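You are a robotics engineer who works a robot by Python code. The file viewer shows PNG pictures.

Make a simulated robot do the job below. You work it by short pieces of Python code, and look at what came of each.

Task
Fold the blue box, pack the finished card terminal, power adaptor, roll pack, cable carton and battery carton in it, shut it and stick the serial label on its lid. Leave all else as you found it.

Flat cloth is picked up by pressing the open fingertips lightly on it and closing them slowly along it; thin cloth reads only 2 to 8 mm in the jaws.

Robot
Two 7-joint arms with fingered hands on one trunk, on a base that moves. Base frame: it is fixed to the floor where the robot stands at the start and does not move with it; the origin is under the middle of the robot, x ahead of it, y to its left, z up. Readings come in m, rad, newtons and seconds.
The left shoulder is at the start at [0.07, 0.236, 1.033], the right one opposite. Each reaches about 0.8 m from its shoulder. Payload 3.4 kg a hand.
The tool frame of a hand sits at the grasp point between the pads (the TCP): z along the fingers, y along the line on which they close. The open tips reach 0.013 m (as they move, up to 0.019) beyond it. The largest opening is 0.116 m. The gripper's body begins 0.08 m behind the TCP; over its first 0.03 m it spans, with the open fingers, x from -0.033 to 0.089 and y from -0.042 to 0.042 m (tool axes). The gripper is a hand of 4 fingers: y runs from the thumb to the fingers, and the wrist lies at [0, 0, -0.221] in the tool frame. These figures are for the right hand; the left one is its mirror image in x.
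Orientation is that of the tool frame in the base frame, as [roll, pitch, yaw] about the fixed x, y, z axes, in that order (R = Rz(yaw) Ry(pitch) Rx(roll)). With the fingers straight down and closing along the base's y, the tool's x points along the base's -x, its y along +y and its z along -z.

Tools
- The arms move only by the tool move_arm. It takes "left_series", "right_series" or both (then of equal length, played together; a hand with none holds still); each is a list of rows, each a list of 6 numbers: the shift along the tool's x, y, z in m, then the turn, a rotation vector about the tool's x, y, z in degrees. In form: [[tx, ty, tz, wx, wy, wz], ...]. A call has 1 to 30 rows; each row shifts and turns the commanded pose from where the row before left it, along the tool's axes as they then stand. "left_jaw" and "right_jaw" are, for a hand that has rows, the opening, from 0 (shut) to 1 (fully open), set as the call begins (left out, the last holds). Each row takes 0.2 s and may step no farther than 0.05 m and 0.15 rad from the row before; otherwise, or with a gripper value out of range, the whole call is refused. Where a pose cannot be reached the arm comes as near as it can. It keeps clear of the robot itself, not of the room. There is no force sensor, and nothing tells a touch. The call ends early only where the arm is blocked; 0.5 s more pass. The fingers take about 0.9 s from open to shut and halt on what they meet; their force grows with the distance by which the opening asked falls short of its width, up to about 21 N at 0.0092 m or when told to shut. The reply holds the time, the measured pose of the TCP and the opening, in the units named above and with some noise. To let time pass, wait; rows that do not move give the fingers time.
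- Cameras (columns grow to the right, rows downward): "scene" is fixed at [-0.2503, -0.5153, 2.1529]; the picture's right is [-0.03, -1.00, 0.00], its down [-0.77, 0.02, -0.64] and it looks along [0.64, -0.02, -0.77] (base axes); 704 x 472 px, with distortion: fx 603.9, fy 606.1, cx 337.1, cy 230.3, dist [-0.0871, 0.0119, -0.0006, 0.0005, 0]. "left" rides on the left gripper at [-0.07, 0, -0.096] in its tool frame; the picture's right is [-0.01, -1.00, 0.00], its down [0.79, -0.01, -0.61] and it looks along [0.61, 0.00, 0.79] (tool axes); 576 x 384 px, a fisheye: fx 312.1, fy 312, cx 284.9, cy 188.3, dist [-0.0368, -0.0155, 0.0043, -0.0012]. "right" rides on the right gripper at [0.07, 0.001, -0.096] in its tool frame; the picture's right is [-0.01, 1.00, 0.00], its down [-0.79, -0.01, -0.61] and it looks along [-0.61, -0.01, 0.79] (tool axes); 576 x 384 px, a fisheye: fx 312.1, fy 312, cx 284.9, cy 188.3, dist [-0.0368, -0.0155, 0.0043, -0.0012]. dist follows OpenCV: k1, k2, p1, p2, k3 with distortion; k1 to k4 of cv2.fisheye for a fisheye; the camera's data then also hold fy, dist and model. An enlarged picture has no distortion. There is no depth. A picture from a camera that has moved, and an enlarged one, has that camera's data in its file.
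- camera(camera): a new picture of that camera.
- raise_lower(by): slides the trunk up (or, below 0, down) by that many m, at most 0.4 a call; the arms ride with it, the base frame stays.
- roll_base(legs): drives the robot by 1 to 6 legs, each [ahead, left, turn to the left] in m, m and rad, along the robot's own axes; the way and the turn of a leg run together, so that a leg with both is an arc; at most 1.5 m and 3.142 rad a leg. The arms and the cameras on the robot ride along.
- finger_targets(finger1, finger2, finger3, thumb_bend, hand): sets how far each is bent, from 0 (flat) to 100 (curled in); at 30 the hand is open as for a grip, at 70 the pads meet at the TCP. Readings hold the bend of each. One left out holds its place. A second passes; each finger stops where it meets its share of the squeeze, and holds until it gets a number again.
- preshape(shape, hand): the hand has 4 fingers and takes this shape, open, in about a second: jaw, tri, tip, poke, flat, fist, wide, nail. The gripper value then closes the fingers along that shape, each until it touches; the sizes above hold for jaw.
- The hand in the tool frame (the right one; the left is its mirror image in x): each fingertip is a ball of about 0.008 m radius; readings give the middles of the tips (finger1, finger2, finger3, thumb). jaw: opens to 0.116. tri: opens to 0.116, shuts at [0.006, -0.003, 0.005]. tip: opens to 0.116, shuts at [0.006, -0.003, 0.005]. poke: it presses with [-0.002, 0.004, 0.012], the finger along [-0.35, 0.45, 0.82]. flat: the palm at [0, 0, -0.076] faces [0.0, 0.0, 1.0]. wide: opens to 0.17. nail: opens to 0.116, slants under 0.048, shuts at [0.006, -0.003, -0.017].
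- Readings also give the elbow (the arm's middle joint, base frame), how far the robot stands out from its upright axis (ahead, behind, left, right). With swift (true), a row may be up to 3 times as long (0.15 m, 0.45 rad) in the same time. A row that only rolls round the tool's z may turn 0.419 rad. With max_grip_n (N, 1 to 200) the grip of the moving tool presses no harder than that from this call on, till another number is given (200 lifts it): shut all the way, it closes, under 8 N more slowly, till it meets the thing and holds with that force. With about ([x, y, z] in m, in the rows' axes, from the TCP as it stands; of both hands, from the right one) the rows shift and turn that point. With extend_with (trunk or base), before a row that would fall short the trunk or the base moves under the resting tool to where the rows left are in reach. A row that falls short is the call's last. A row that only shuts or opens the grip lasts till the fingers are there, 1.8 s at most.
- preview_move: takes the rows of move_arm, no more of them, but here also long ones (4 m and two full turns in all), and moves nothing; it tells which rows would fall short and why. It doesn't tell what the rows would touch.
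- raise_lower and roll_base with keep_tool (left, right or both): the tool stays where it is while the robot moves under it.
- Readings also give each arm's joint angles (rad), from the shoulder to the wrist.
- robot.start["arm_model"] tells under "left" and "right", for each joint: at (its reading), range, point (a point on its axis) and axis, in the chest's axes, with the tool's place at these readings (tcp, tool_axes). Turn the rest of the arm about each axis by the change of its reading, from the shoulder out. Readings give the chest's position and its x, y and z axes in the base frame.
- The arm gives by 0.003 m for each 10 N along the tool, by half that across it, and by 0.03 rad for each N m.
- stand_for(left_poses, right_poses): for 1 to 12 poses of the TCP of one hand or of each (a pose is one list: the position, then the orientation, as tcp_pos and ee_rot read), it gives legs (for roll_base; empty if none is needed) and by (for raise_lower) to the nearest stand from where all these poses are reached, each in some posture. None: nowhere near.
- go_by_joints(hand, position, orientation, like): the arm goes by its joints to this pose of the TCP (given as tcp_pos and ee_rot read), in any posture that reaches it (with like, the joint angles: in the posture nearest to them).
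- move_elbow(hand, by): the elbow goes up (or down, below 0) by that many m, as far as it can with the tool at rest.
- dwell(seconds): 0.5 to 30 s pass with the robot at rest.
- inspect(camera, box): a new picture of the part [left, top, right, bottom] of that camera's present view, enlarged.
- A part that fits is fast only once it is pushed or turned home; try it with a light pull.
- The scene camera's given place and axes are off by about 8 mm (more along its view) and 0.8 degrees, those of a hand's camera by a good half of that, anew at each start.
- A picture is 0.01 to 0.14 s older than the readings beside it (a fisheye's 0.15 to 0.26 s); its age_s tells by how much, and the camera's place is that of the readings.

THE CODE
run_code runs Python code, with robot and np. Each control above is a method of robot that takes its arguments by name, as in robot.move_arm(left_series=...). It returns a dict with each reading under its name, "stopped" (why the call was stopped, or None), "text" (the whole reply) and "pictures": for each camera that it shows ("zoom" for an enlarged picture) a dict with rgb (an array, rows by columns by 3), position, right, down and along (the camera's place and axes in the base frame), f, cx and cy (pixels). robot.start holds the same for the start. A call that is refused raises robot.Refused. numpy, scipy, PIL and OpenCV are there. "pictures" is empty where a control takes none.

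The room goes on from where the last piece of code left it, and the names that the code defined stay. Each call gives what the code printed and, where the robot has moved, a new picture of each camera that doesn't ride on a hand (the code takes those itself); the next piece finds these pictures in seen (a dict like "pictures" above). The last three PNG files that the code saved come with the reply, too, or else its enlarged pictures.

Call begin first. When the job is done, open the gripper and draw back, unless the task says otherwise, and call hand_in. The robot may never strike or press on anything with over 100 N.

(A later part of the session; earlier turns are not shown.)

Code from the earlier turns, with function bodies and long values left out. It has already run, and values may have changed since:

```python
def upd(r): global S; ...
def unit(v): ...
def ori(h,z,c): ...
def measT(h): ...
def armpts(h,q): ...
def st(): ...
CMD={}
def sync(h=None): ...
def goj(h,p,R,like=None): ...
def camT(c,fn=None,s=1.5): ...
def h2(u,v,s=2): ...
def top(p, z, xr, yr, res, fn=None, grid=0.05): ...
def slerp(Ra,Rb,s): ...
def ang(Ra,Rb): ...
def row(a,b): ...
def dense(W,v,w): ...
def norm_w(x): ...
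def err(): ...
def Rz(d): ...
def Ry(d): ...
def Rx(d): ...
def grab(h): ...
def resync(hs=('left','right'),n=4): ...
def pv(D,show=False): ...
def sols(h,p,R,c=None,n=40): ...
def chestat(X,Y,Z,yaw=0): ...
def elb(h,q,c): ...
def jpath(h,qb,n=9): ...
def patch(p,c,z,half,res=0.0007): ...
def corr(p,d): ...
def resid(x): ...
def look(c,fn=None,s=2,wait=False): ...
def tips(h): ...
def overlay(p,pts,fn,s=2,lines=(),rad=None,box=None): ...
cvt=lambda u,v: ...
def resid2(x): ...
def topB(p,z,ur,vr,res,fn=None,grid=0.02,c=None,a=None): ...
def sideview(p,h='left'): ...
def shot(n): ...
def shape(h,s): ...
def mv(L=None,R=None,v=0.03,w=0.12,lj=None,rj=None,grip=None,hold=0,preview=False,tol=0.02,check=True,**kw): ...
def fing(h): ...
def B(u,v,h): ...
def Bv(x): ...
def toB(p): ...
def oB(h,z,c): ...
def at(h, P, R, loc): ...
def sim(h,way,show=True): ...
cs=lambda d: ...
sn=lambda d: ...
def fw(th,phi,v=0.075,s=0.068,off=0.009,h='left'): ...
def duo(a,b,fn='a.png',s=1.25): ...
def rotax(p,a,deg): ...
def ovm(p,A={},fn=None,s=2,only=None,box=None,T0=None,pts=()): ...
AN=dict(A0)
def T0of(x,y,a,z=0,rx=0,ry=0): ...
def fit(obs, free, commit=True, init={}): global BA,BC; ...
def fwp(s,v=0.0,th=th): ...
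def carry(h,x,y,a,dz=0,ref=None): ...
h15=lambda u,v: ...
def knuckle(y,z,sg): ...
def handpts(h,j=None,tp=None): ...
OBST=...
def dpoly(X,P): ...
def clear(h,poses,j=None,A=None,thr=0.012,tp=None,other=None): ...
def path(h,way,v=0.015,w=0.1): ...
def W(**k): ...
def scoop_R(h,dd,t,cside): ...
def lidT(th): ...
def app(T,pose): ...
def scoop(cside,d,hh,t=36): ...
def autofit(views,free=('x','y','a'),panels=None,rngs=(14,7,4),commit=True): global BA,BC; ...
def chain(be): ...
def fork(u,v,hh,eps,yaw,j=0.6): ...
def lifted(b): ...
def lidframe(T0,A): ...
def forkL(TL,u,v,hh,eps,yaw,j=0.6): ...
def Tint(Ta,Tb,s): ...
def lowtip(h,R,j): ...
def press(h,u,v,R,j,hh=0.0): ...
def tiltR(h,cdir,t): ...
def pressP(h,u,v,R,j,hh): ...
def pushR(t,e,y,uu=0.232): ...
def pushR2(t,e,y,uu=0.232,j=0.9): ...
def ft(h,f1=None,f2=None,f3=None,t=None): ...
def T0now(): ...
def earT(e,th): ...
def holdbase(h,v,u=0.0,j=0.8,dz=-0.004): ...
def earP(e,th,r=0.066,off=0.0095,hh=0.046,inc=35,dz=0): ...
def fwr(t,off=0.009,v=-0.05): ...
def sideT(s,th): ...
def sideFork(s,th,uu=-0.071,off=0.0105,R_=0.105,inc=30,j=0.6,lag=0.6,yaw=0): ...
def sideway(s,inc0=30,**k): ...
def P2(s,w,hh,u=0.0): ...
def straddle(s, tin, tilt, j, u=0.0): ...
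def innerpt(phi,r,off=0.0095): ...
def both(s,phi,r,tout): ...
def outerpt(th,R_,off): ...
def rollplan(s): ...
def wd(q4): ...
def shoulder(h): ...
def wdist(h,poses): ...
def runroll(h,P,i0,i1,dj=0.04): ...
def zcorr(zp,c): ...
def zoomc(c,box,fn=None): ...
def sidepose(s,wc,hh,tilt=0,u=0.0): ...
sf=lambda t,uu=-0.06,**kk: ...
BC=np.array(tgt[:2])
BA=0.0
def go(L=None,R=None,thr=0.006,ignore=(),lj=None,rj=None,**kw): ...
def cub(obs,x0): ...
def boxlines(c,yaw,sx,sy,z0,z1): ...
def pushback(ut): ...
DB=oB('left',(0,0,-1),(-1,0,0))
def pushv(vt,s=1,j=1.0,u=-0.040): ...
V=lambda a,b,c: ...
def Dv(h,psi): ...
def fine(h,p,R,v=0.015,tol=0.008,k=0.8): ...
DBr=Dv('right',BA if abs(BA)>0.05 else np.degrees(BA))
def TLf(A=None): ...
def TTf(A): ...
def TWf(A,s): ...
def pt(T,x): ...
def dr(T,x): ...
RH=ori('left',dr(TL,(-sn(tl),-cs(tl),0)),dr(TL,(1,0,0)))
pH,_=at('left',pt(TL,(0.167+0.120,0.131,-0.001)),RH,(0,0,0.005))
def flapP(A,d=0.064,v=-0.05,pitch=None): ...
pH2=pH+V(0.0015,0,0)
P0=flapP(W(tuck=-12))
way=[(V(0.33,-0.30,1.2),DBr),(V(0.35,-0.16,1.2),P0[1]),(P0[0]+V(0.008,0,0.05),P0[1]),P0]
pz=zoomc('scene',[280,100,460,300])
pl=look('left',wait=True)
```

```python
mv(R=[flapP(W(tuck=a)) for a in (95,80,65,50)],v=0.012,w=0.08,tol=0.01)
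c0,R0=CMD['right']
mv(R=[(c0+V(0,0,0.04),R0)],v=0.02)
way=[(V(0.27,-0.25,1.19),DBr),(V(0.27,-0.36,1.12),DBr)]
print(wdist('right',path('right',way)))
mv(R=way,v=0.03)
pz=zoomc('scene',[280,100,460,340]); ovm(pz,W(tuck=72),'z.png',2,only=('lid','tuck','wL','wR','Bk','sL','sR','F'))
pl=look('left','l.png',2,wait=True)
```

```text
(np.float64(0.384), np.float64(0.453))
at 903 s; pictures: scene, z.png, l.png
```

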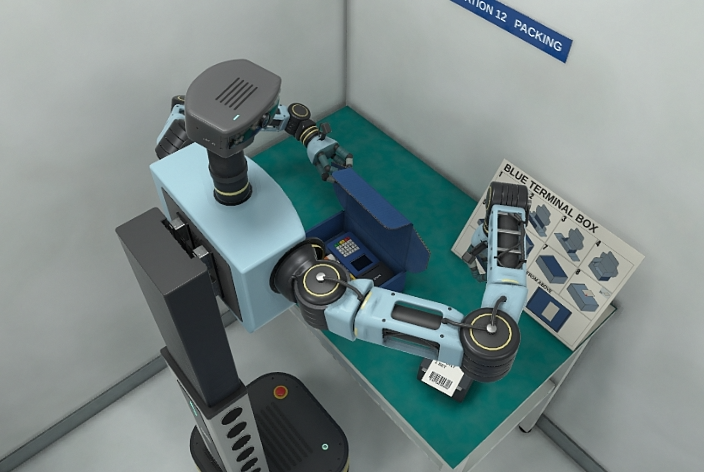

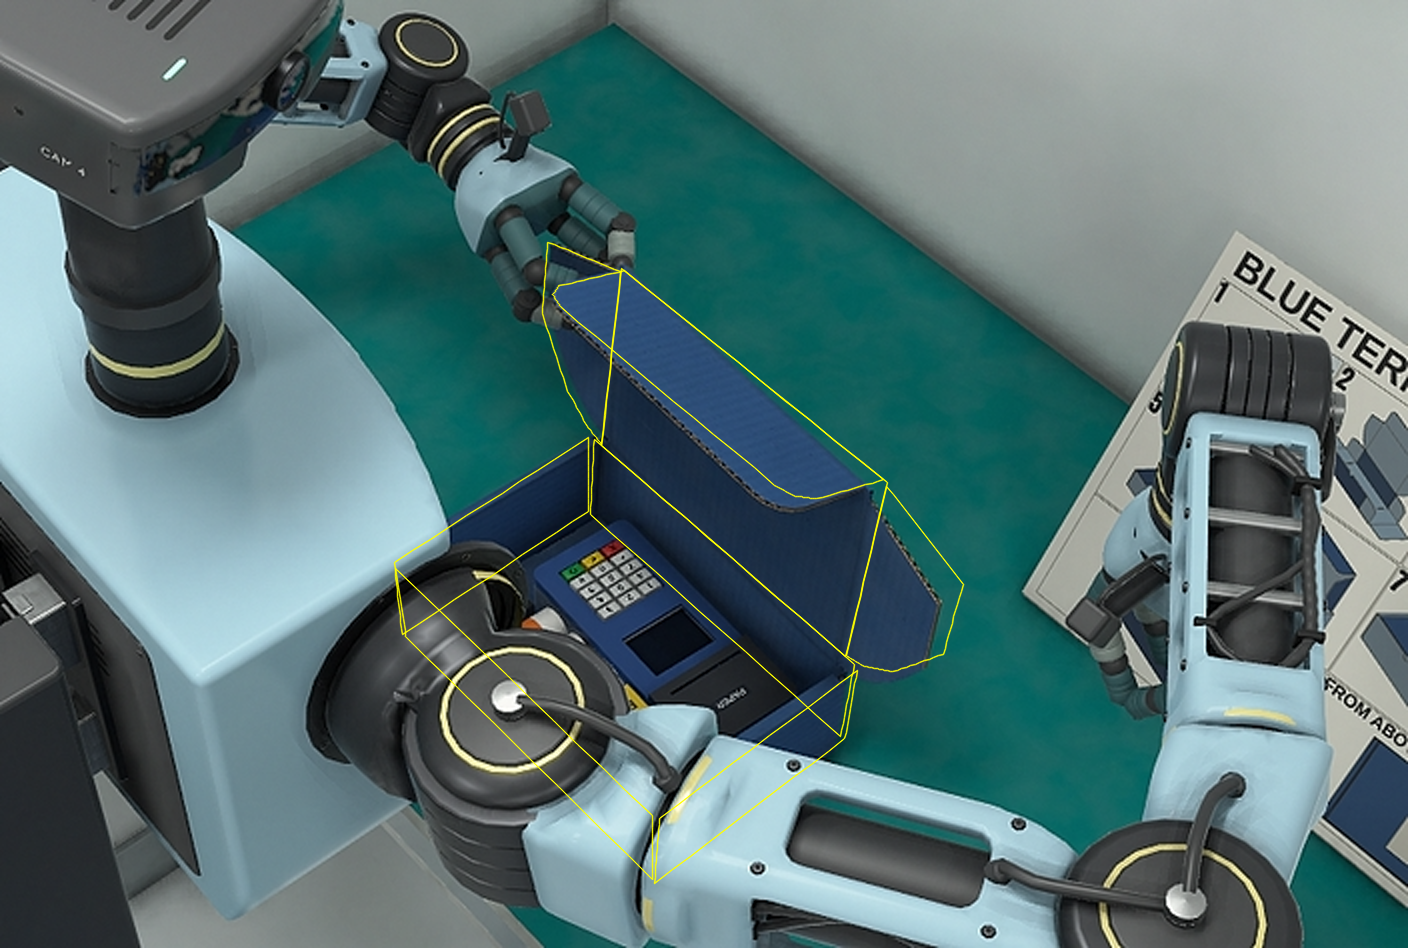

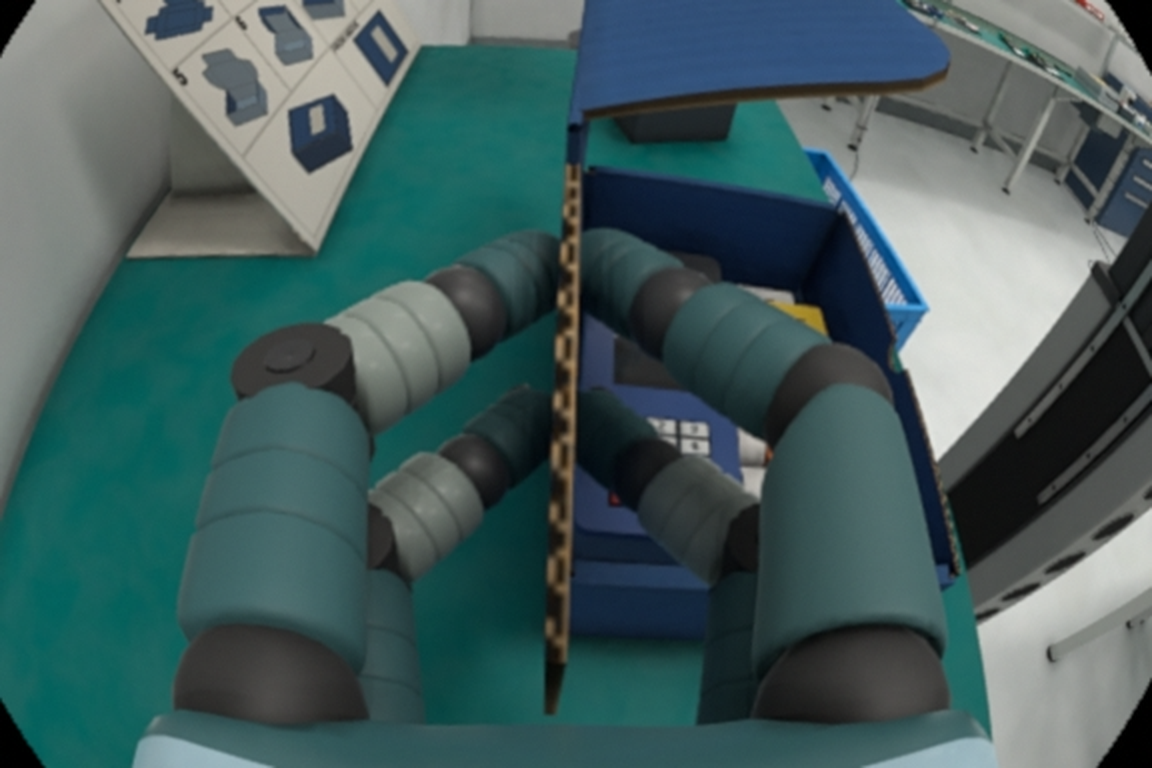

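```python
AN['tuck']=72
Rv=ori('right',V(0,0.85,-0.5),V(0,0,1))
way=[(V(0.24,-0.36,1.1),ori('right',V(0,0.5,-0.85),V(-1,0,0))),(V(0.24,-0.31,1.06),Rv)]
print(wdist('right',path('right',way))); sim('right',way)
go(R=way,v=0.03,rj=0.8); st()
pr=look('right',wait=True); pl=look('left'); pz=zoomc('scene',[280,130,460,340])
BC0,BA0=BC.copy(),BA
BC=BC+np.array([-0.005,0.004]); BA=BA-3
autofit([pz,pr],free=('x','y','a','lid','tuck','wR'),panels=('lid','tuck','wR','sR','sL','Bk','F'))
ovm(pr,AN,'r.png',2,only=('lid','tuck','wL','wR','Bk','sL','sR','F')); ovm(pz,AN,'z.png',2,only=('lid','tuck','wL','wR','Bk','sL','sR','F')); ovm(pl,AN,'l.png',2,only=('lid','tuck','sR','F','tL'))
```

```text
(np.float64(0.387), np.float64(0.439))
right q [ 0.97  1.36 -1.33  1.64  2.54 -1.18 -0.17] err 0.0 elb [-0.04 -0.55  1.28] wrist [ 0.24 -0.5   1.17] maxY -0.384
left p [0.2891 0.1133 1.0271] z [-0.022 -0.966 -0.256] c [ 0.074 -0.257  0.964] gap 0.0007 jaw q [ 0.69  1.02 -1.08  1.4   2.61 -1.18 -0.2 ] elb [0.02 0.4  1.2 ]
right p [ 0.2398 -0.3076  1.0604] z [-0.002  0.862 -0.506] c [-0.     0.506  0.862] gap 0.0932 jaw q [ 1.31  1.37 -1.71  1.67  2.62 -1.13 -0.22] elb [-0.04 -0.55  1.3 ]
chest [-0.1743 -0.0502  1.3187] t 908.3
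autofit {'x': 0.1826, 'y': -0.0191, 'a': -2.9894, 'lid': -3.7797, 'tuck': 567.251, 'wR': 6.8336} n 67 med 0.61
at 909 s; pictures: scene, r.png, z.png, l.png
```

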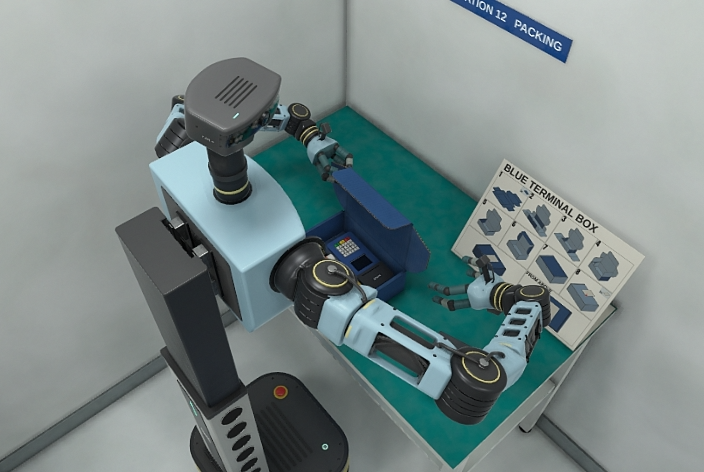

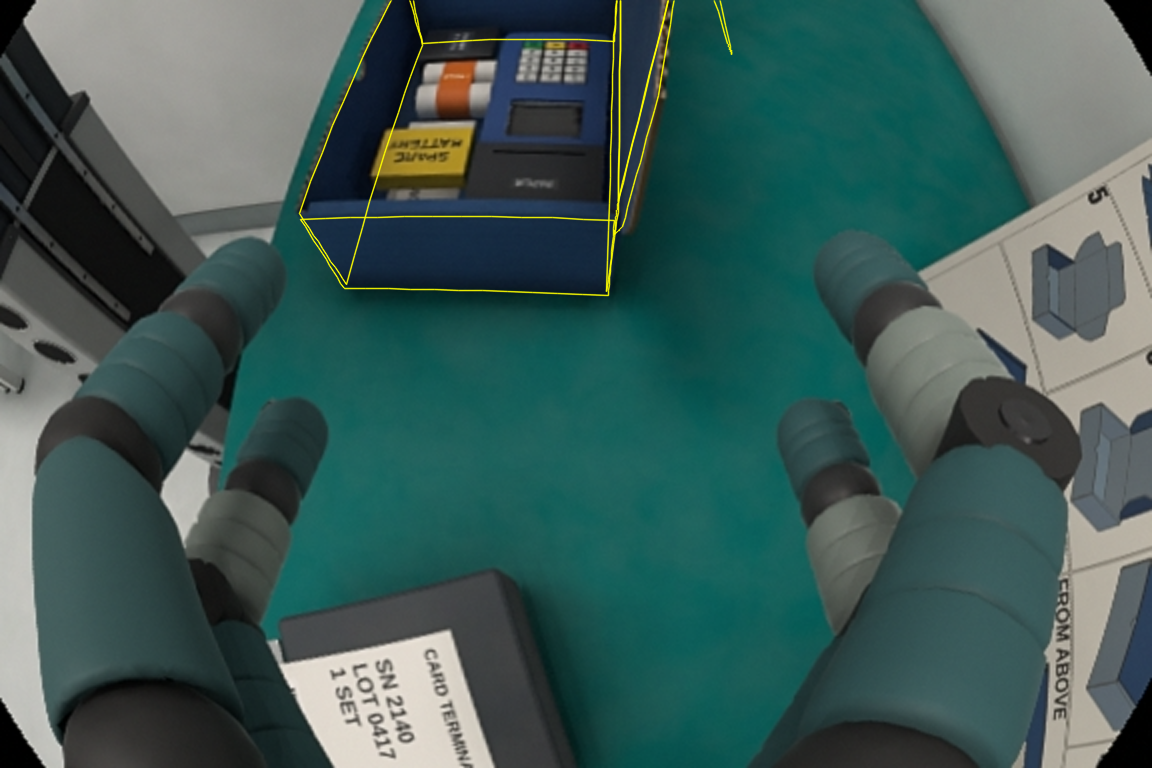

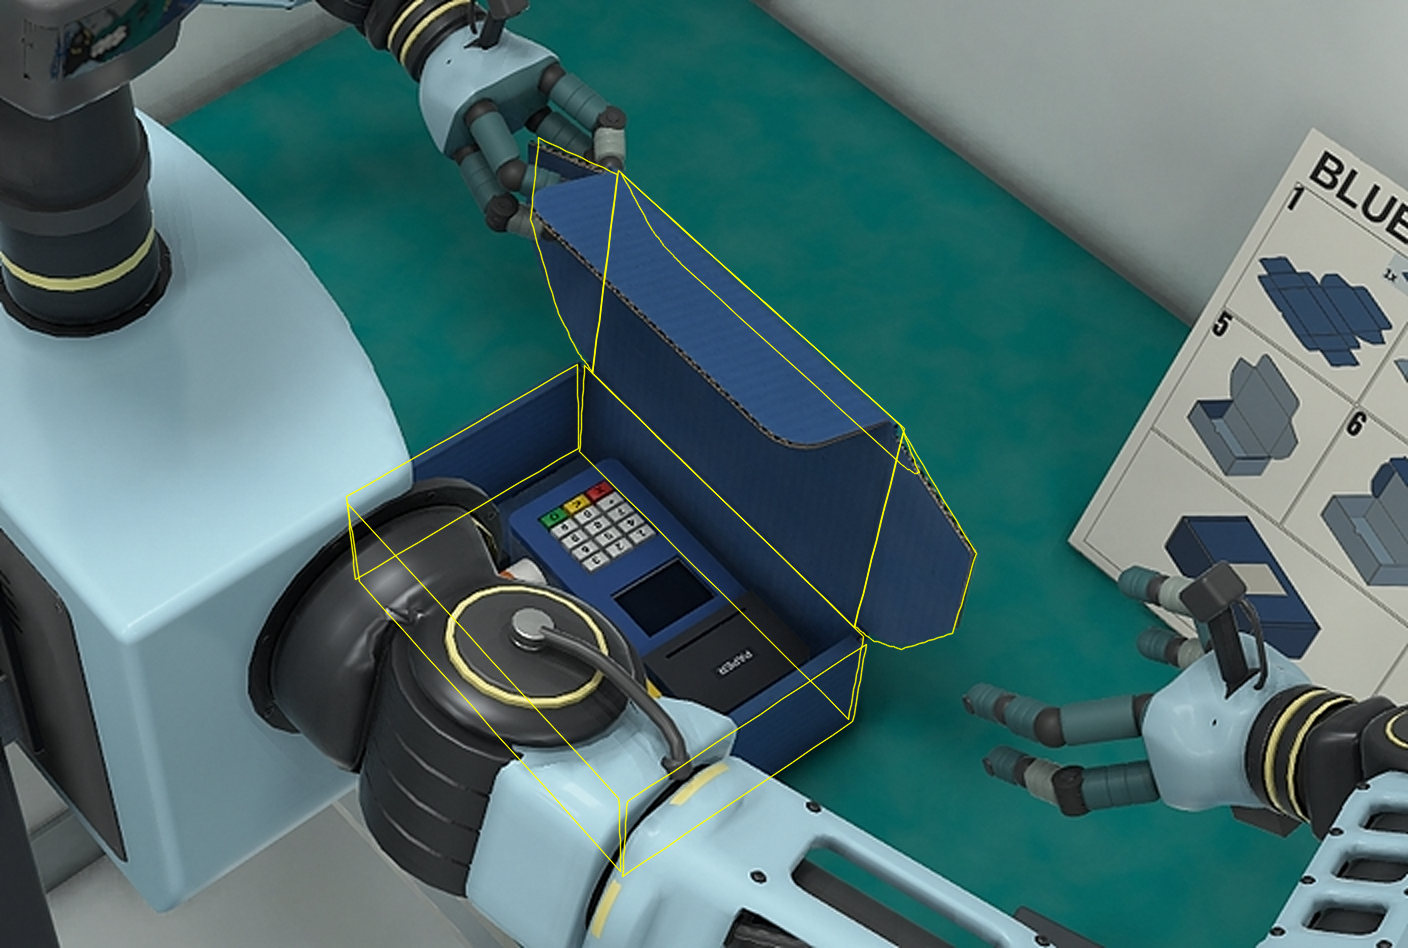

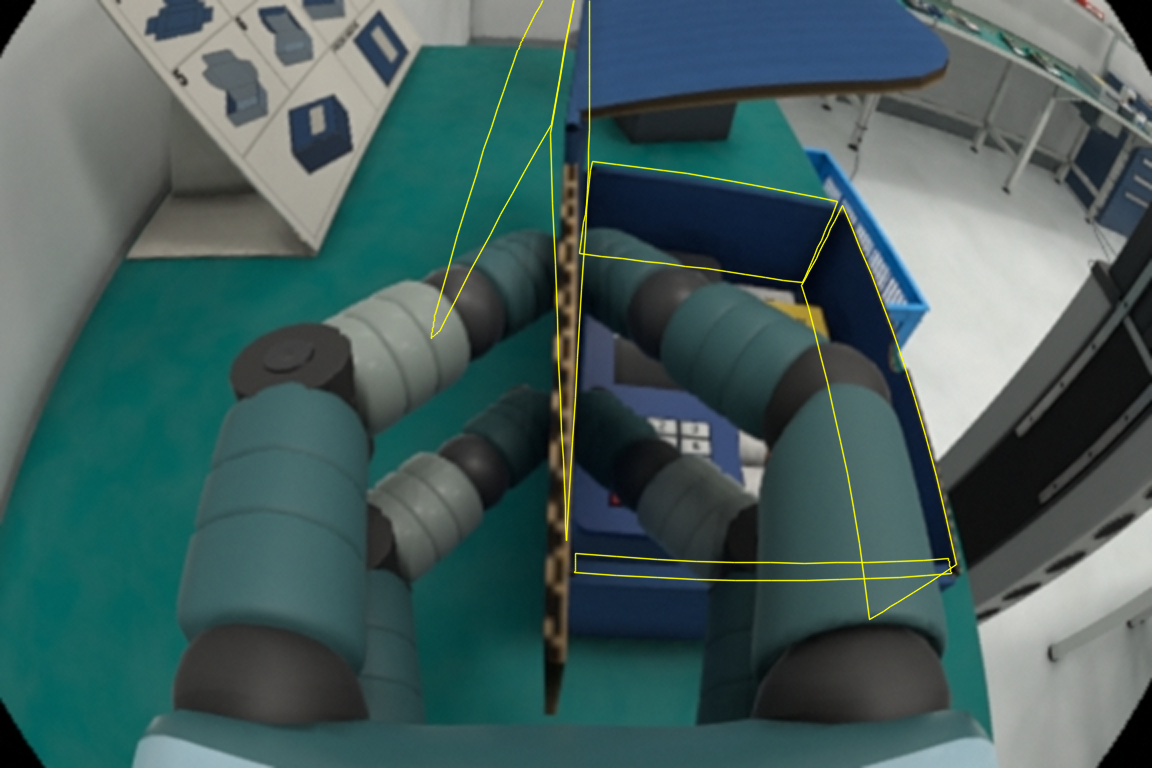

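```python
AN.update(tuck=74,lid=-2.7,wR=3,wL=0)
def refresh_in():
    global DB,DBr
    DB=Dv('left',BA); DBr=Dv('right',BA)
for k in ('termIn','adapIn','rollIn','cabIn','batIn'): OBST.pop(k,None)
refresh_in()
def holdP(h,A,v=0.0,d=0.045,yaw=35):
    T=TTf(A); s=1 if h=='left' else -1
    z=dr(T,(-cs(yaw),-s*sn(yaw),0)); R=ori(h,z,dr(T,(0,s,0)))
    return at(h,pt(T,(0.332+d,v,-0.0012)),R,(0,0,0.005))
def wingP(h,A,d=0.055,sl=0.105,el=20,beta=None):
    s=1 if h=='left' else -1; w=A['wL' if s>0 else 'wR']
    if beta is None: beta=np.interp(w,[-15,50,130,145],[-15,-12,48,62])
    T=TLf(A)   # lid frame: x up along lid, y=v, z toward the robot
    z=dr(T,(-sn(el),-s*cs(el)*cs(beta),-cs(el)*sn(beta))); c=dr(T,(0,s*sn(beta),-cs(beta)))
    R=ori(h,z,c)
    return at(h,pt(TWf(A,s),(0.167+sl,s*(0.122+d),-0.010)),R,(-0.019,0,0.004))
HP=holdP('right',AN)
wayR=[(V(0.17,-0.28,1.12),ori('right',V(0.3,0.8,-0.45),V(0.6,-0.2,0.7))),(HP[0]-HP[1][:,2]*0.10,HP[1]),HP]
print(wdist('right',path('right',wayR))); sim('right',wayR); clear('right',path('right',wayR),j=0.3,thr=0.02)
As=[W(wL=a) for a in range(-15,136,10)]; PP=[wingP('left',a) for a in As]
pl0,Rl0=CMD['left']
wayL=[(pl0-Rl0[:,2]*0.10,Rl0),(PP[0][0]+V(0.01,0.07,0.02),PP[0][1])]+PP
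print(wdist('left',path('left',wayL))); sim('left',wayL[:3]); sim('left',wayL)
clear('left',PP[1:],j=0,A=As[1:],other=(HP[0],HP[1],0.0),thr=0.02)
```

```text
(np.float64(0.183), np.float64(0.426))
right q [ 0.54  0.69 -1.34  2.33  2.74  0.96  1.37] err 0.1419 elb [ 0.01 -0.44  1.13] wrist [ 0.06 -0.14  1.15] maxY -0.143
right near: {'tuck': (0.0002, 'cam', 31)}
(np.float64(0.296), np.float64(0.603))
left q [ 1.02  0.36 -0.6   0.22  1.77 -1.94  1.1 ] err 0.0241 elb [0.14 0.26 1.2 ] wrist [0.4  0.34 1.08] maxY 0.425
left q [-0.5   0.63 -0.09  2.28  0.95 -0.54  2.68] err 0.0241 elb [-0.18  0.35  1.11] wrist [0.1  0.22 1.1 ] maxY 0.425
left near: {'wL': (-0.0028, 'tip2', 14), 'lid': (0.0108, 'tip3', 14), 'tuck': (0.0149, 'knu3', 14)}
at 909 s; pictures: none, as the robot has not moved
```

```python
TIP0=np.array([(0.019,0.0065,0.004),(0.019,-0.0065,0.004)])
def wingP(h,A,d=0.055,sl=0.105,el=25,beta=None,rho=None,gap=0.0):
    s=1 if h=='left' else -1; w=A['wL' if s>0 else 'wR']
    if beta is None: beta=np.interp(w,[-15,30,80,135],[-15,-15,-8,18])
    if rho is None: rho=np.interp(w,[25,80],[90,0])
    T=TLf(A)
    z=V(-sn(el),-s*cs(el)*cs(beta),-cs(el)*sn(beta)); up=unit(V(1,0,0)-z*z[0]); fr=V(0,-s*sn(beta),cs(beta))
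    R=ori(h,dr(T,z),dr(T,up*cs(rho)+fr*sn(rho)))
    TW=TWf(A,s); n=dr(TW,(0,0,1))
    p,_=at(h,pt(TW,(0.167+sl,s*(0.122+d),-0.0105-gap)),R,(0.019,0,0.004))
    return (p-n*0.0065*abs(n@R[:,1]),R)
r=upd(robot.raise_lower(by=-0.04,keep_tool='left')); print(r['stopped']); 
print(measT('left')[0]-CMD['left'][0]); sync('right'); st()
HP=holdP('right',AN,v=-0.06,d=0.045,yaw=85)
wayR=[(HP[0]-HP[1][:,2]*0.17+V(-0.01,0,0.0),ori('right',V(0,0.9,-0.3),V(0.7,0,0.7))),(HP[0]-HP[1][:,2]*0.13,HP[1]),HP]
print(wdist('right',path('right',wayR))); sim('right',wayR); clear('right',path('right',wayR),j=0.3,thr=0.02)
HP2=(HP[0],HP[1]@Rz(180))
wayR2=[(HP[0]-HP[1][:,2]*0.17+V(-0.01,0,0.0),ori('right',V(0,0.9,-0.3),V(-0.7,0,0.7))),(HP[0]-HP[1][:,2]*0.13,HP2[1]),HP2]
print(wdist('right',path('right',wayR2))); sim('right',wayR2); clear('right',path('right',wayR2),j=0.3,thr=0.02)
As=[W(wL=a) for a in range(-15,136,10)]; PP=[wingP('left',a) for a in As]
wayL=[(pl0-Rl0[:,2]*0.10,Rl0),(PP[0][0]+V(0.0,0.05,0.025),PP[0][1])]+PP
print(wdist('left',path('left',wayL))); sim('left',wayL[:3]); sim('left',wayL)
for i in range(1,len(PP),2): print(As[i]['wL'],end=' '); clear('left',[PP[i]],j=0,A=As[i],other=(HP2[0],HP2[1],0.0),thr=0.015)
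```

```text
None
[ 0.001  -0.0016  0.0006]
left p [0.2891 0.1133 1.0271] z [-0.018 -0.965 -0.26 ] c [ 0.075 -0.261  0.962] gap 0.0007 jaw q [ 0.74  1.1  -1.06  1.52  2.63 -1.15 -0.11] elb [0.01 0.41 1.18]
right p [ 0.2391 -0.3092  1.0207] z [-0.002  0.862 -0.506] c [-0.     0.506  0.862] gap 0.0932 jaw q [ 1.4   1.38 -1.81  1.67  2.64 -1.13 -0.22] elb [-0.04 -0.55  1.26]
chest [-0.1735 -0.0529  1.2752] t 910.1
(np.float64(0.368), np.float64(0.429))
right q [ 0.24  0.81 -0.58  1.96  2.25 -0.78  2.08] err 0.0002 elb [-0.04 -0.48  1.09] wrist [ 0.21 -0.31  1.09] maxY -0.307
right near: {'tuck': (0.015, 'tip0', 25), 'wR': (0.0038, 'cam', 29)}
(np.float64(0.368), np.float64(0.426))
right q [ 0.22  0.78 -0.55  1.96  2.21 -0.81 -1.04] err 0.0088 elb [-0.05 -0.47  1.08] wrist [ 0.21 -0.31  1.09] maxY -0.307
right near: {'tuck': (0.015, 'tip2', 18)}
(np.float64(0.353), np.float64(0.563))
left q [ 0.91  0.6  -0.75  0.79  2.03 -1.82 -1.73] err 0.0001 elb [0.1  0.32 1.15] wrist [0.4  0.33 1.1 ] maxY 0.425
left q [ 0.04  1.18 -0.46  2.04  2.09 -0.74  0.36] err 0.0001 elb [-0.07  0.43  1.16] wrist [0.19 0.28 1.1 ] maxY 0.431
-5 left near: {'wL': (0.001, 'tip0', 0)}
15 left near: {'wL': (0.0005, 'tip0', 0)}
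35 left near: {'wL': (0.0004, 'tip0', 0)}
55 left near: {'wL': (0.0004, 'tip3', 0)}
75 left near: {'wL': (0.0003, 'tip3', 0)}
95 left near: {'wL': (0.0002, 'tip0', 0)}
115 left near: {'wL': (0.0, 'tip0', 0)}
135 left near: {'wL': (-0.0002, 'tip0', 0)}
at 910 s; pictures: scene
```

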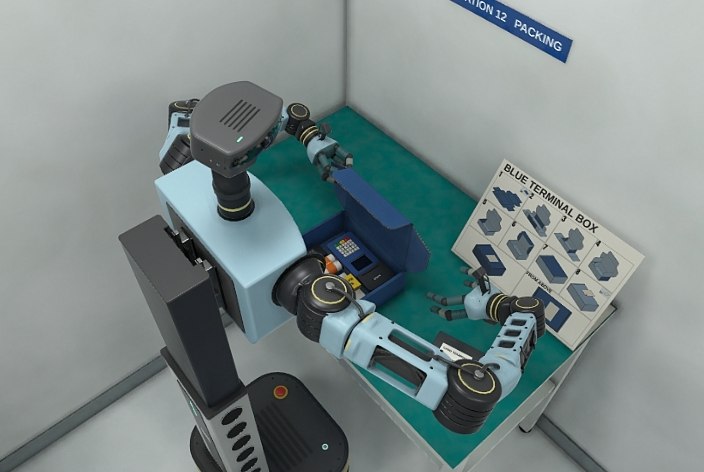

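```python
mv(lj=0.35,hold=4)
mv(L=[(pl0-Rl0[:,2]*0.10,Rl0)],v=0.02,tol=0.01)
go(R=wayR2[:2],v=0.03,rj=0.35); err(); st()
pr=look('right',wait=True); pl=look('left'); pz=zoomc('scene',[280,130,460,340])
ovm(pr,AN,'r.png',2,only=('lid','tuck','wL','wR','Bk')); ovm(pz,AN,'z.png',2,only=('lid','tuck','wL','wR','Bk','sL','sR','F')); ovm(pl,AN,'l.png',2,only=('lid','tuck','wL','sR','F','tL'))
```

```text
left err mm [-0.3 -0.8 -0.6] deg [ 0.02 -0.16 -0.21]
right err mm [-0.4  2.2 -0.5] deg [-0.04 -0.16 -0.2 ]
left p [0.2895 0.2107 1.0516] z [-0.02  -0.966 -0.258] c [ 0.078 -0.259  0.963] gap 0.0404 jaw q [ 0.77  1.19 -1.03  1.32  2.69 -1.43 -0.17] elb [-0.    0.43  1.2 ]
right p [ 0.2217 -0.2138  1.0891] z [ 0.137  0.99  -0.031] c [-0.927  0.139  0.349] gap 0.0401 jaw q [ 0.12  1.27 -0.53  1.92  2.85 -0.96 -1.51] elb [-0.08 -0.55  1.18]
chest [-0.1724 -0.0522  1.2779] t 917.4
at 918 s; pictures: scene, r.png, z.png, l.png
```

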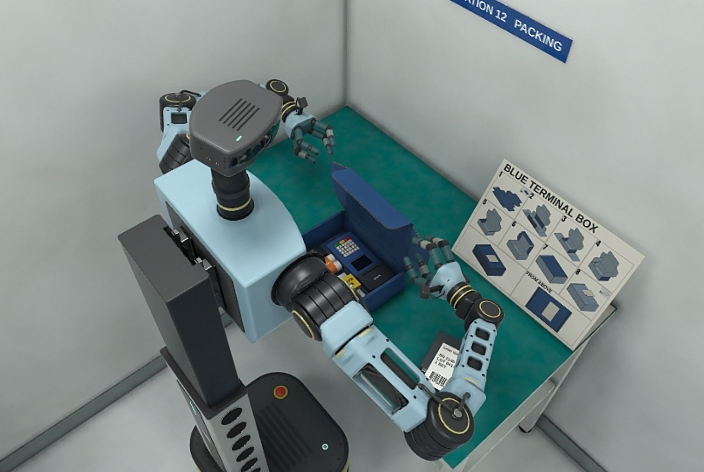

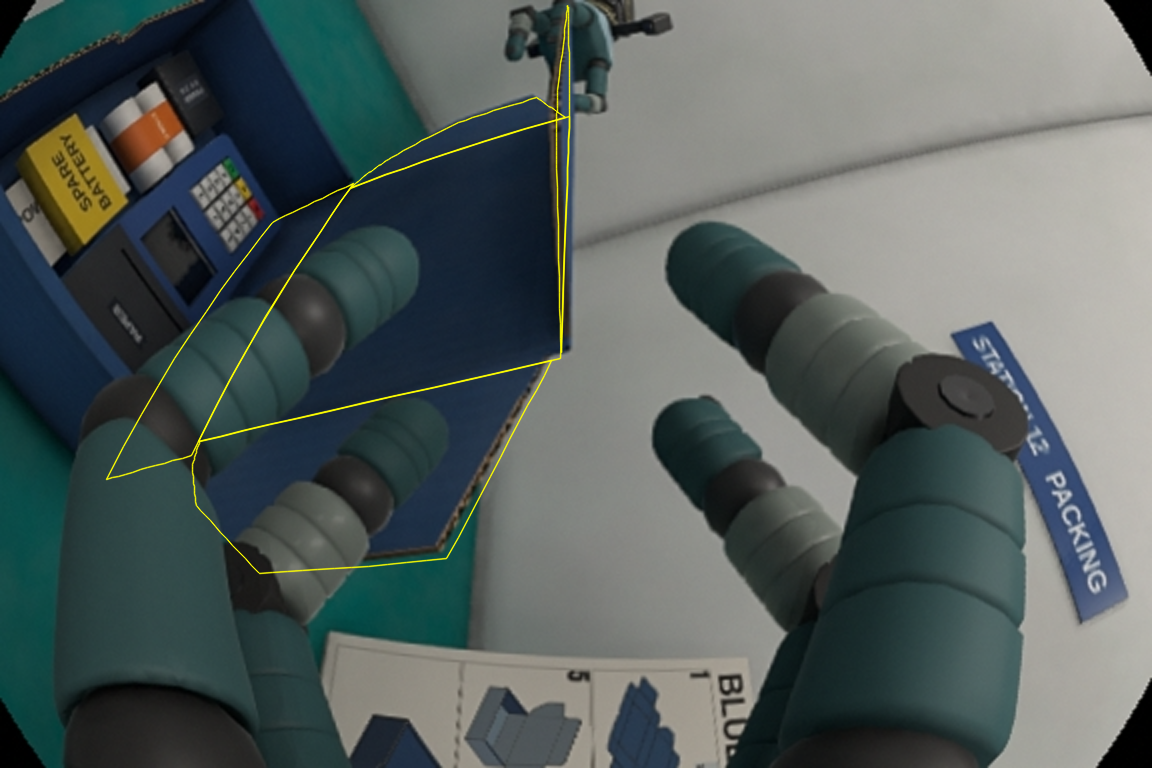

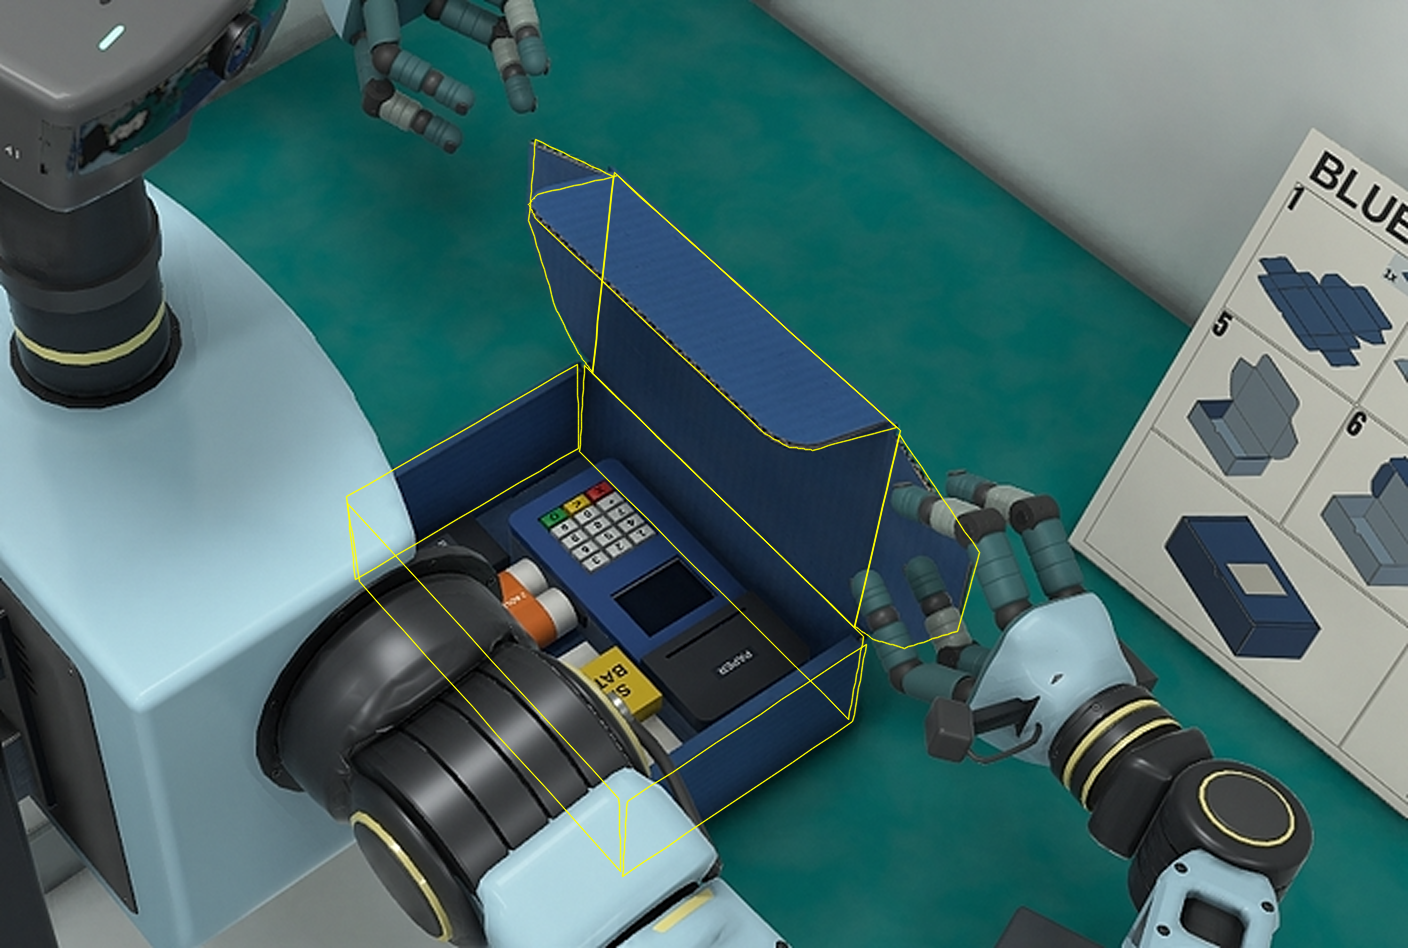

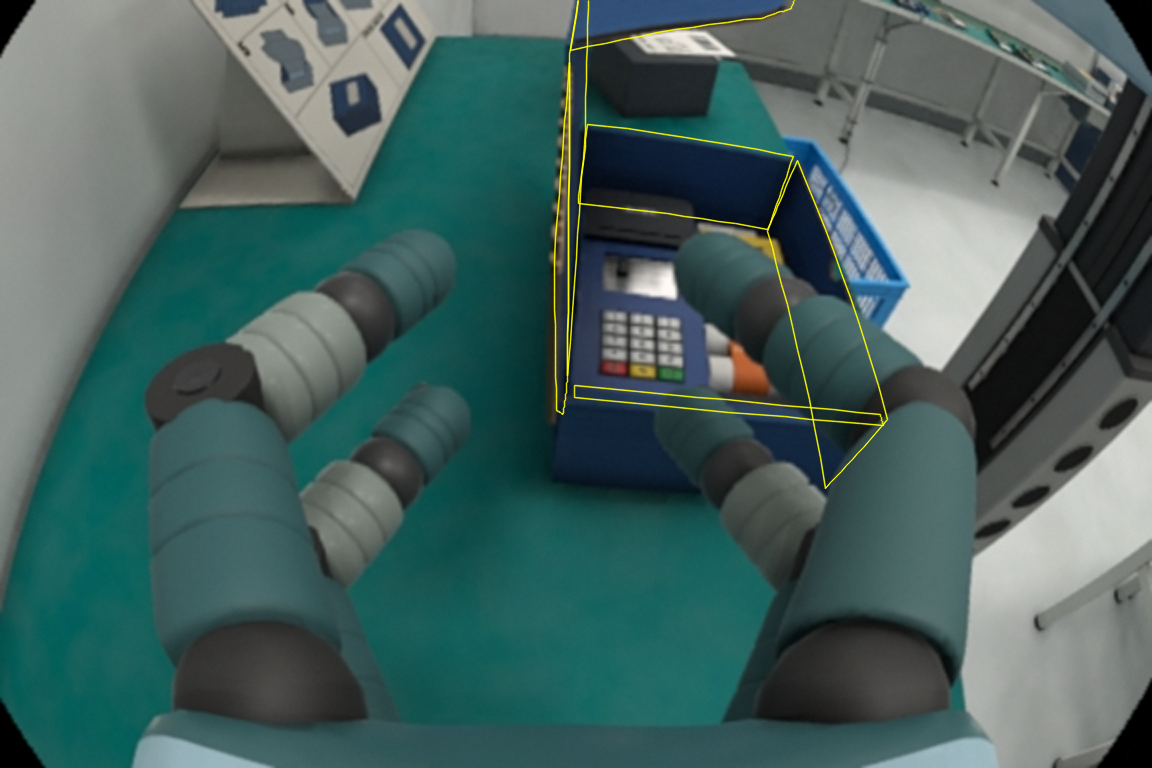

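```python
AN['wR']=6
hp=HP2[0]+V(0,-0.002,0.002)
mv(R=[(hp-HP2[1][:,2]*0.06,HP2[1])],v=0.02,tol=0.008)
mv(R=[(hp,HP2[1])],v=0.012,tol=0.008); err()
mv(rj=0.0,grip=200,hold=5); fing('right')
As=[W(wL=a) for a in range(-15,136,10)]; PP=[wingP('left',a) for a in As]
mv(lj=0.0,hold=3)
go(L=[(PP[0][0]+V(0.0,0.06,0.03),PP[0][1]),PP[0]],v=0.02,tol=0.01,thr=0.003); err(); st()
pr=look('right',wait=True); pl=look('left'); pz=zoomc('scene',[280,100,460,310])
ovm(pr,AN,'r.png',2,only=('lid','tuck','wL','Bk')); ovm(pz,AN,'z.png',1,only=('lid','tuck','wL','wR')); ovm(pl,AN,'l.png',2,only=('lid','tuck','wL','sL'))
```

```text
left err mm [-0.4  0.2 -1.3] deg [ 0.02 -0.16 -0.21]
right err mm [ 1.   0.8 -1.2] deg [-0.03 -0.1  -0.09]
right tcp [ 0.2406 -0.0878  1.0866] gap 0.0 bend [71.0, 71.0, 71.0, 71.0] tips [ 0.006   0.0049  0.0072  0.0045 -0.0056  0.004  -0.0068  0.0034]
left err mm [ 2.  -0.5 -0.9] deg [-0.11  0.2  -0.03]
right err mm [ 1.1  1.2 -1. ] deg [ 0.02 -0.11 -0.11]
left p [0.3345 0.1438 1.0058] z [-0.315 -0.861 -0.399] c [-0.947  0.309  0.082] gap 0.0 jaw q [ 0.97  0.65 -0.94  0.8   2.18 -1.77 -1.75] elb [0.1  0.33 1.16]
right p [ 0.2406 -0.088   1.0866] z [ 0.135  0.99  -0.03 ] c [-0.926  0.137  0.35 ] gap 0.0 jaw q [ 0.26  0.84 -0.61  1.97  2.29 -0.76 -1.09] elb [-0.04 -0.48  1.1 ]
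chest [-0.1733 -0.0513  1.2758] t 932.3
at 933 s; pictures: scene, r.png, z.png, l.png
```

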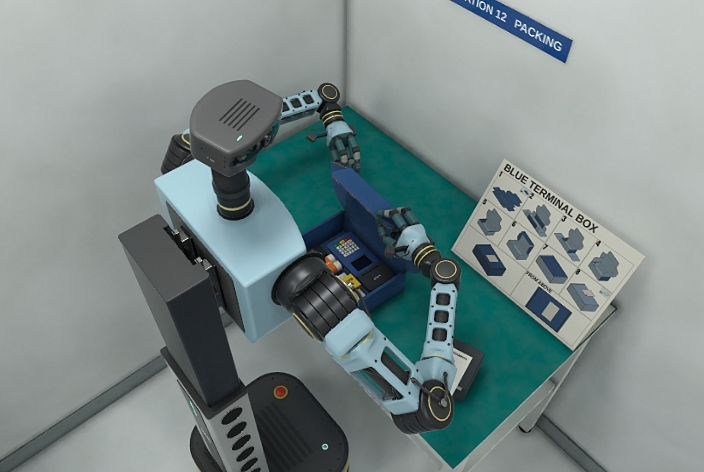

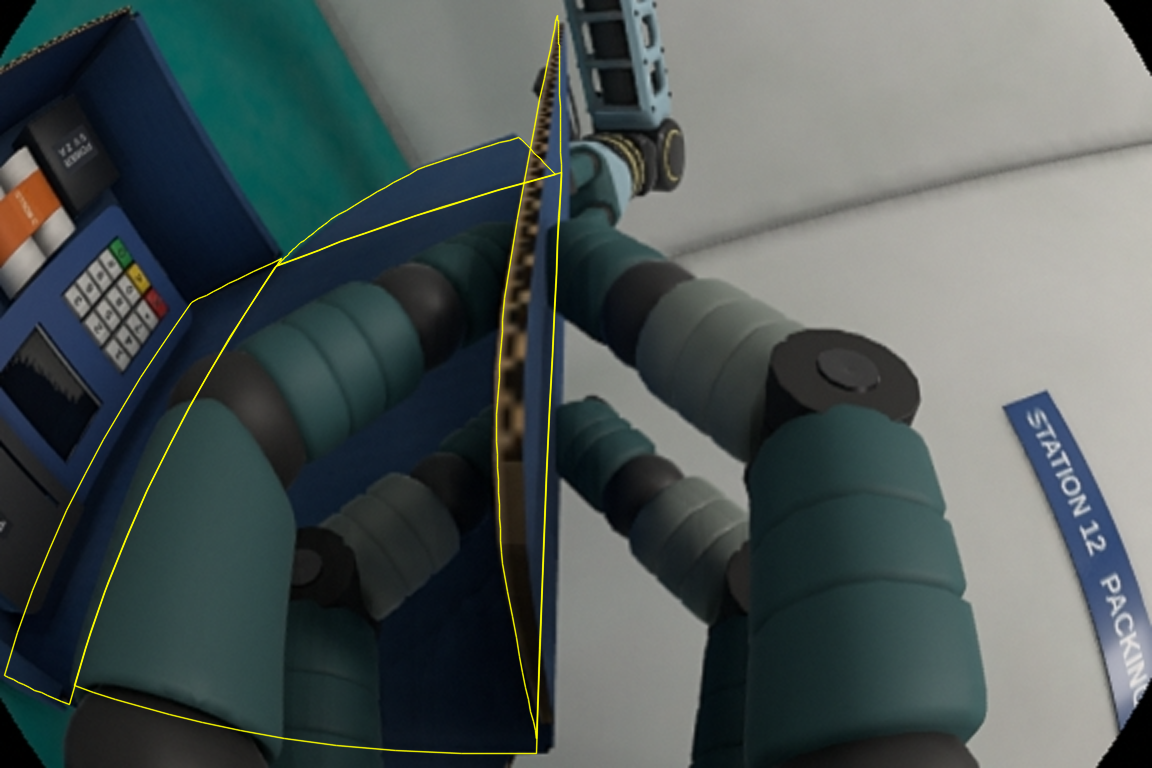

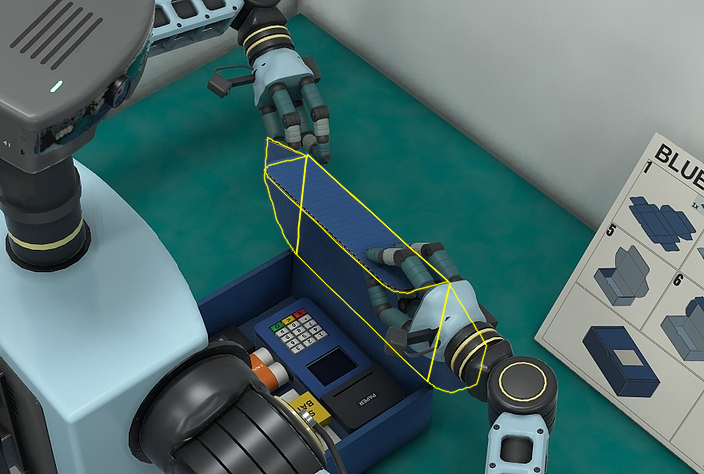

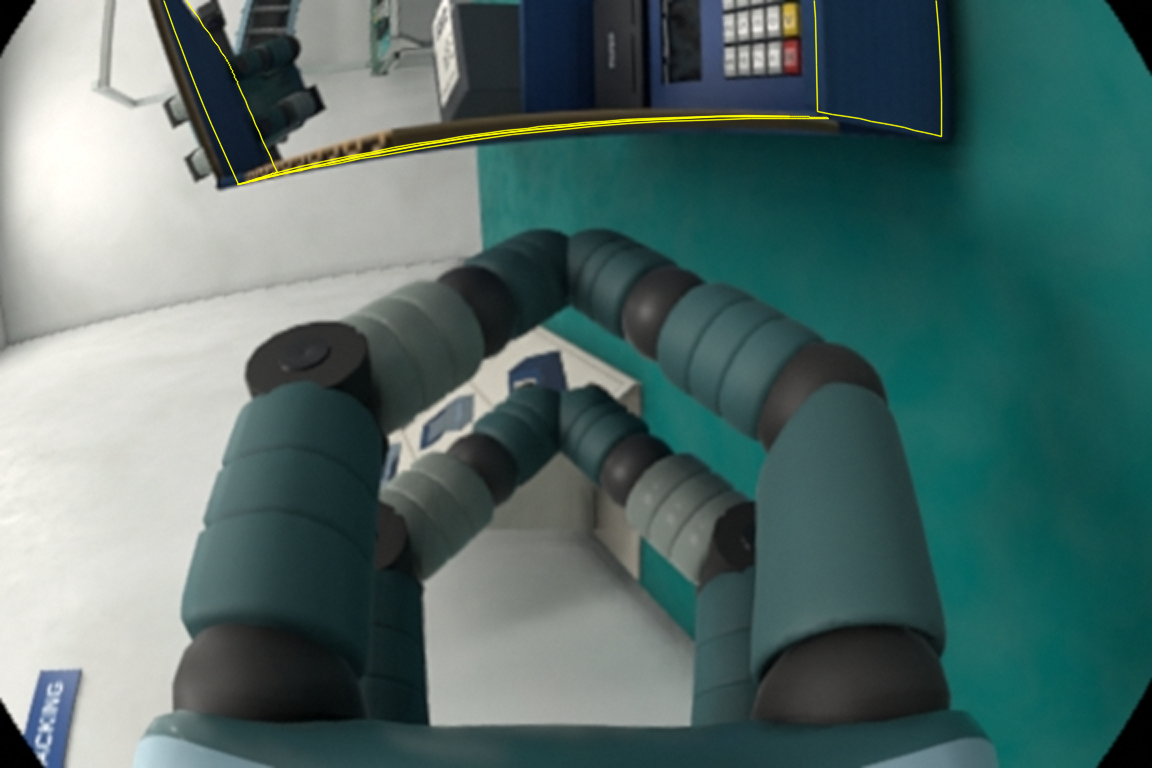

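```python
mv(L=[wingP('left',W(wL=a)) for a in range(-5,61,5)],v=0.008,w=0.1,tol=0.009); err()
A=W(wL=60)
pr=look('right',wait=True); pl=look('left'); pz=zoomc('scene',[280,100,460,310])
ovm(pr,A,'r.png',2,only=('lid','tuck','wL','Bk')); ovm(pz,A,'z.png',1,only=('lid','tuck','wL','wR','Bk','sL')); ovm(pl,A,'l.png',2,only=('lid','tuck','wL','sL'))
```

```text
left err mm [ 1.5 -0.8  0.4] deg [-0.24  0.08 -0.04]
right err mm [ 0.9  1.  -1. ] deg [0.04 0.   0.23]
at 938 s; pictures: scene, r.png, z.png, l.png
```

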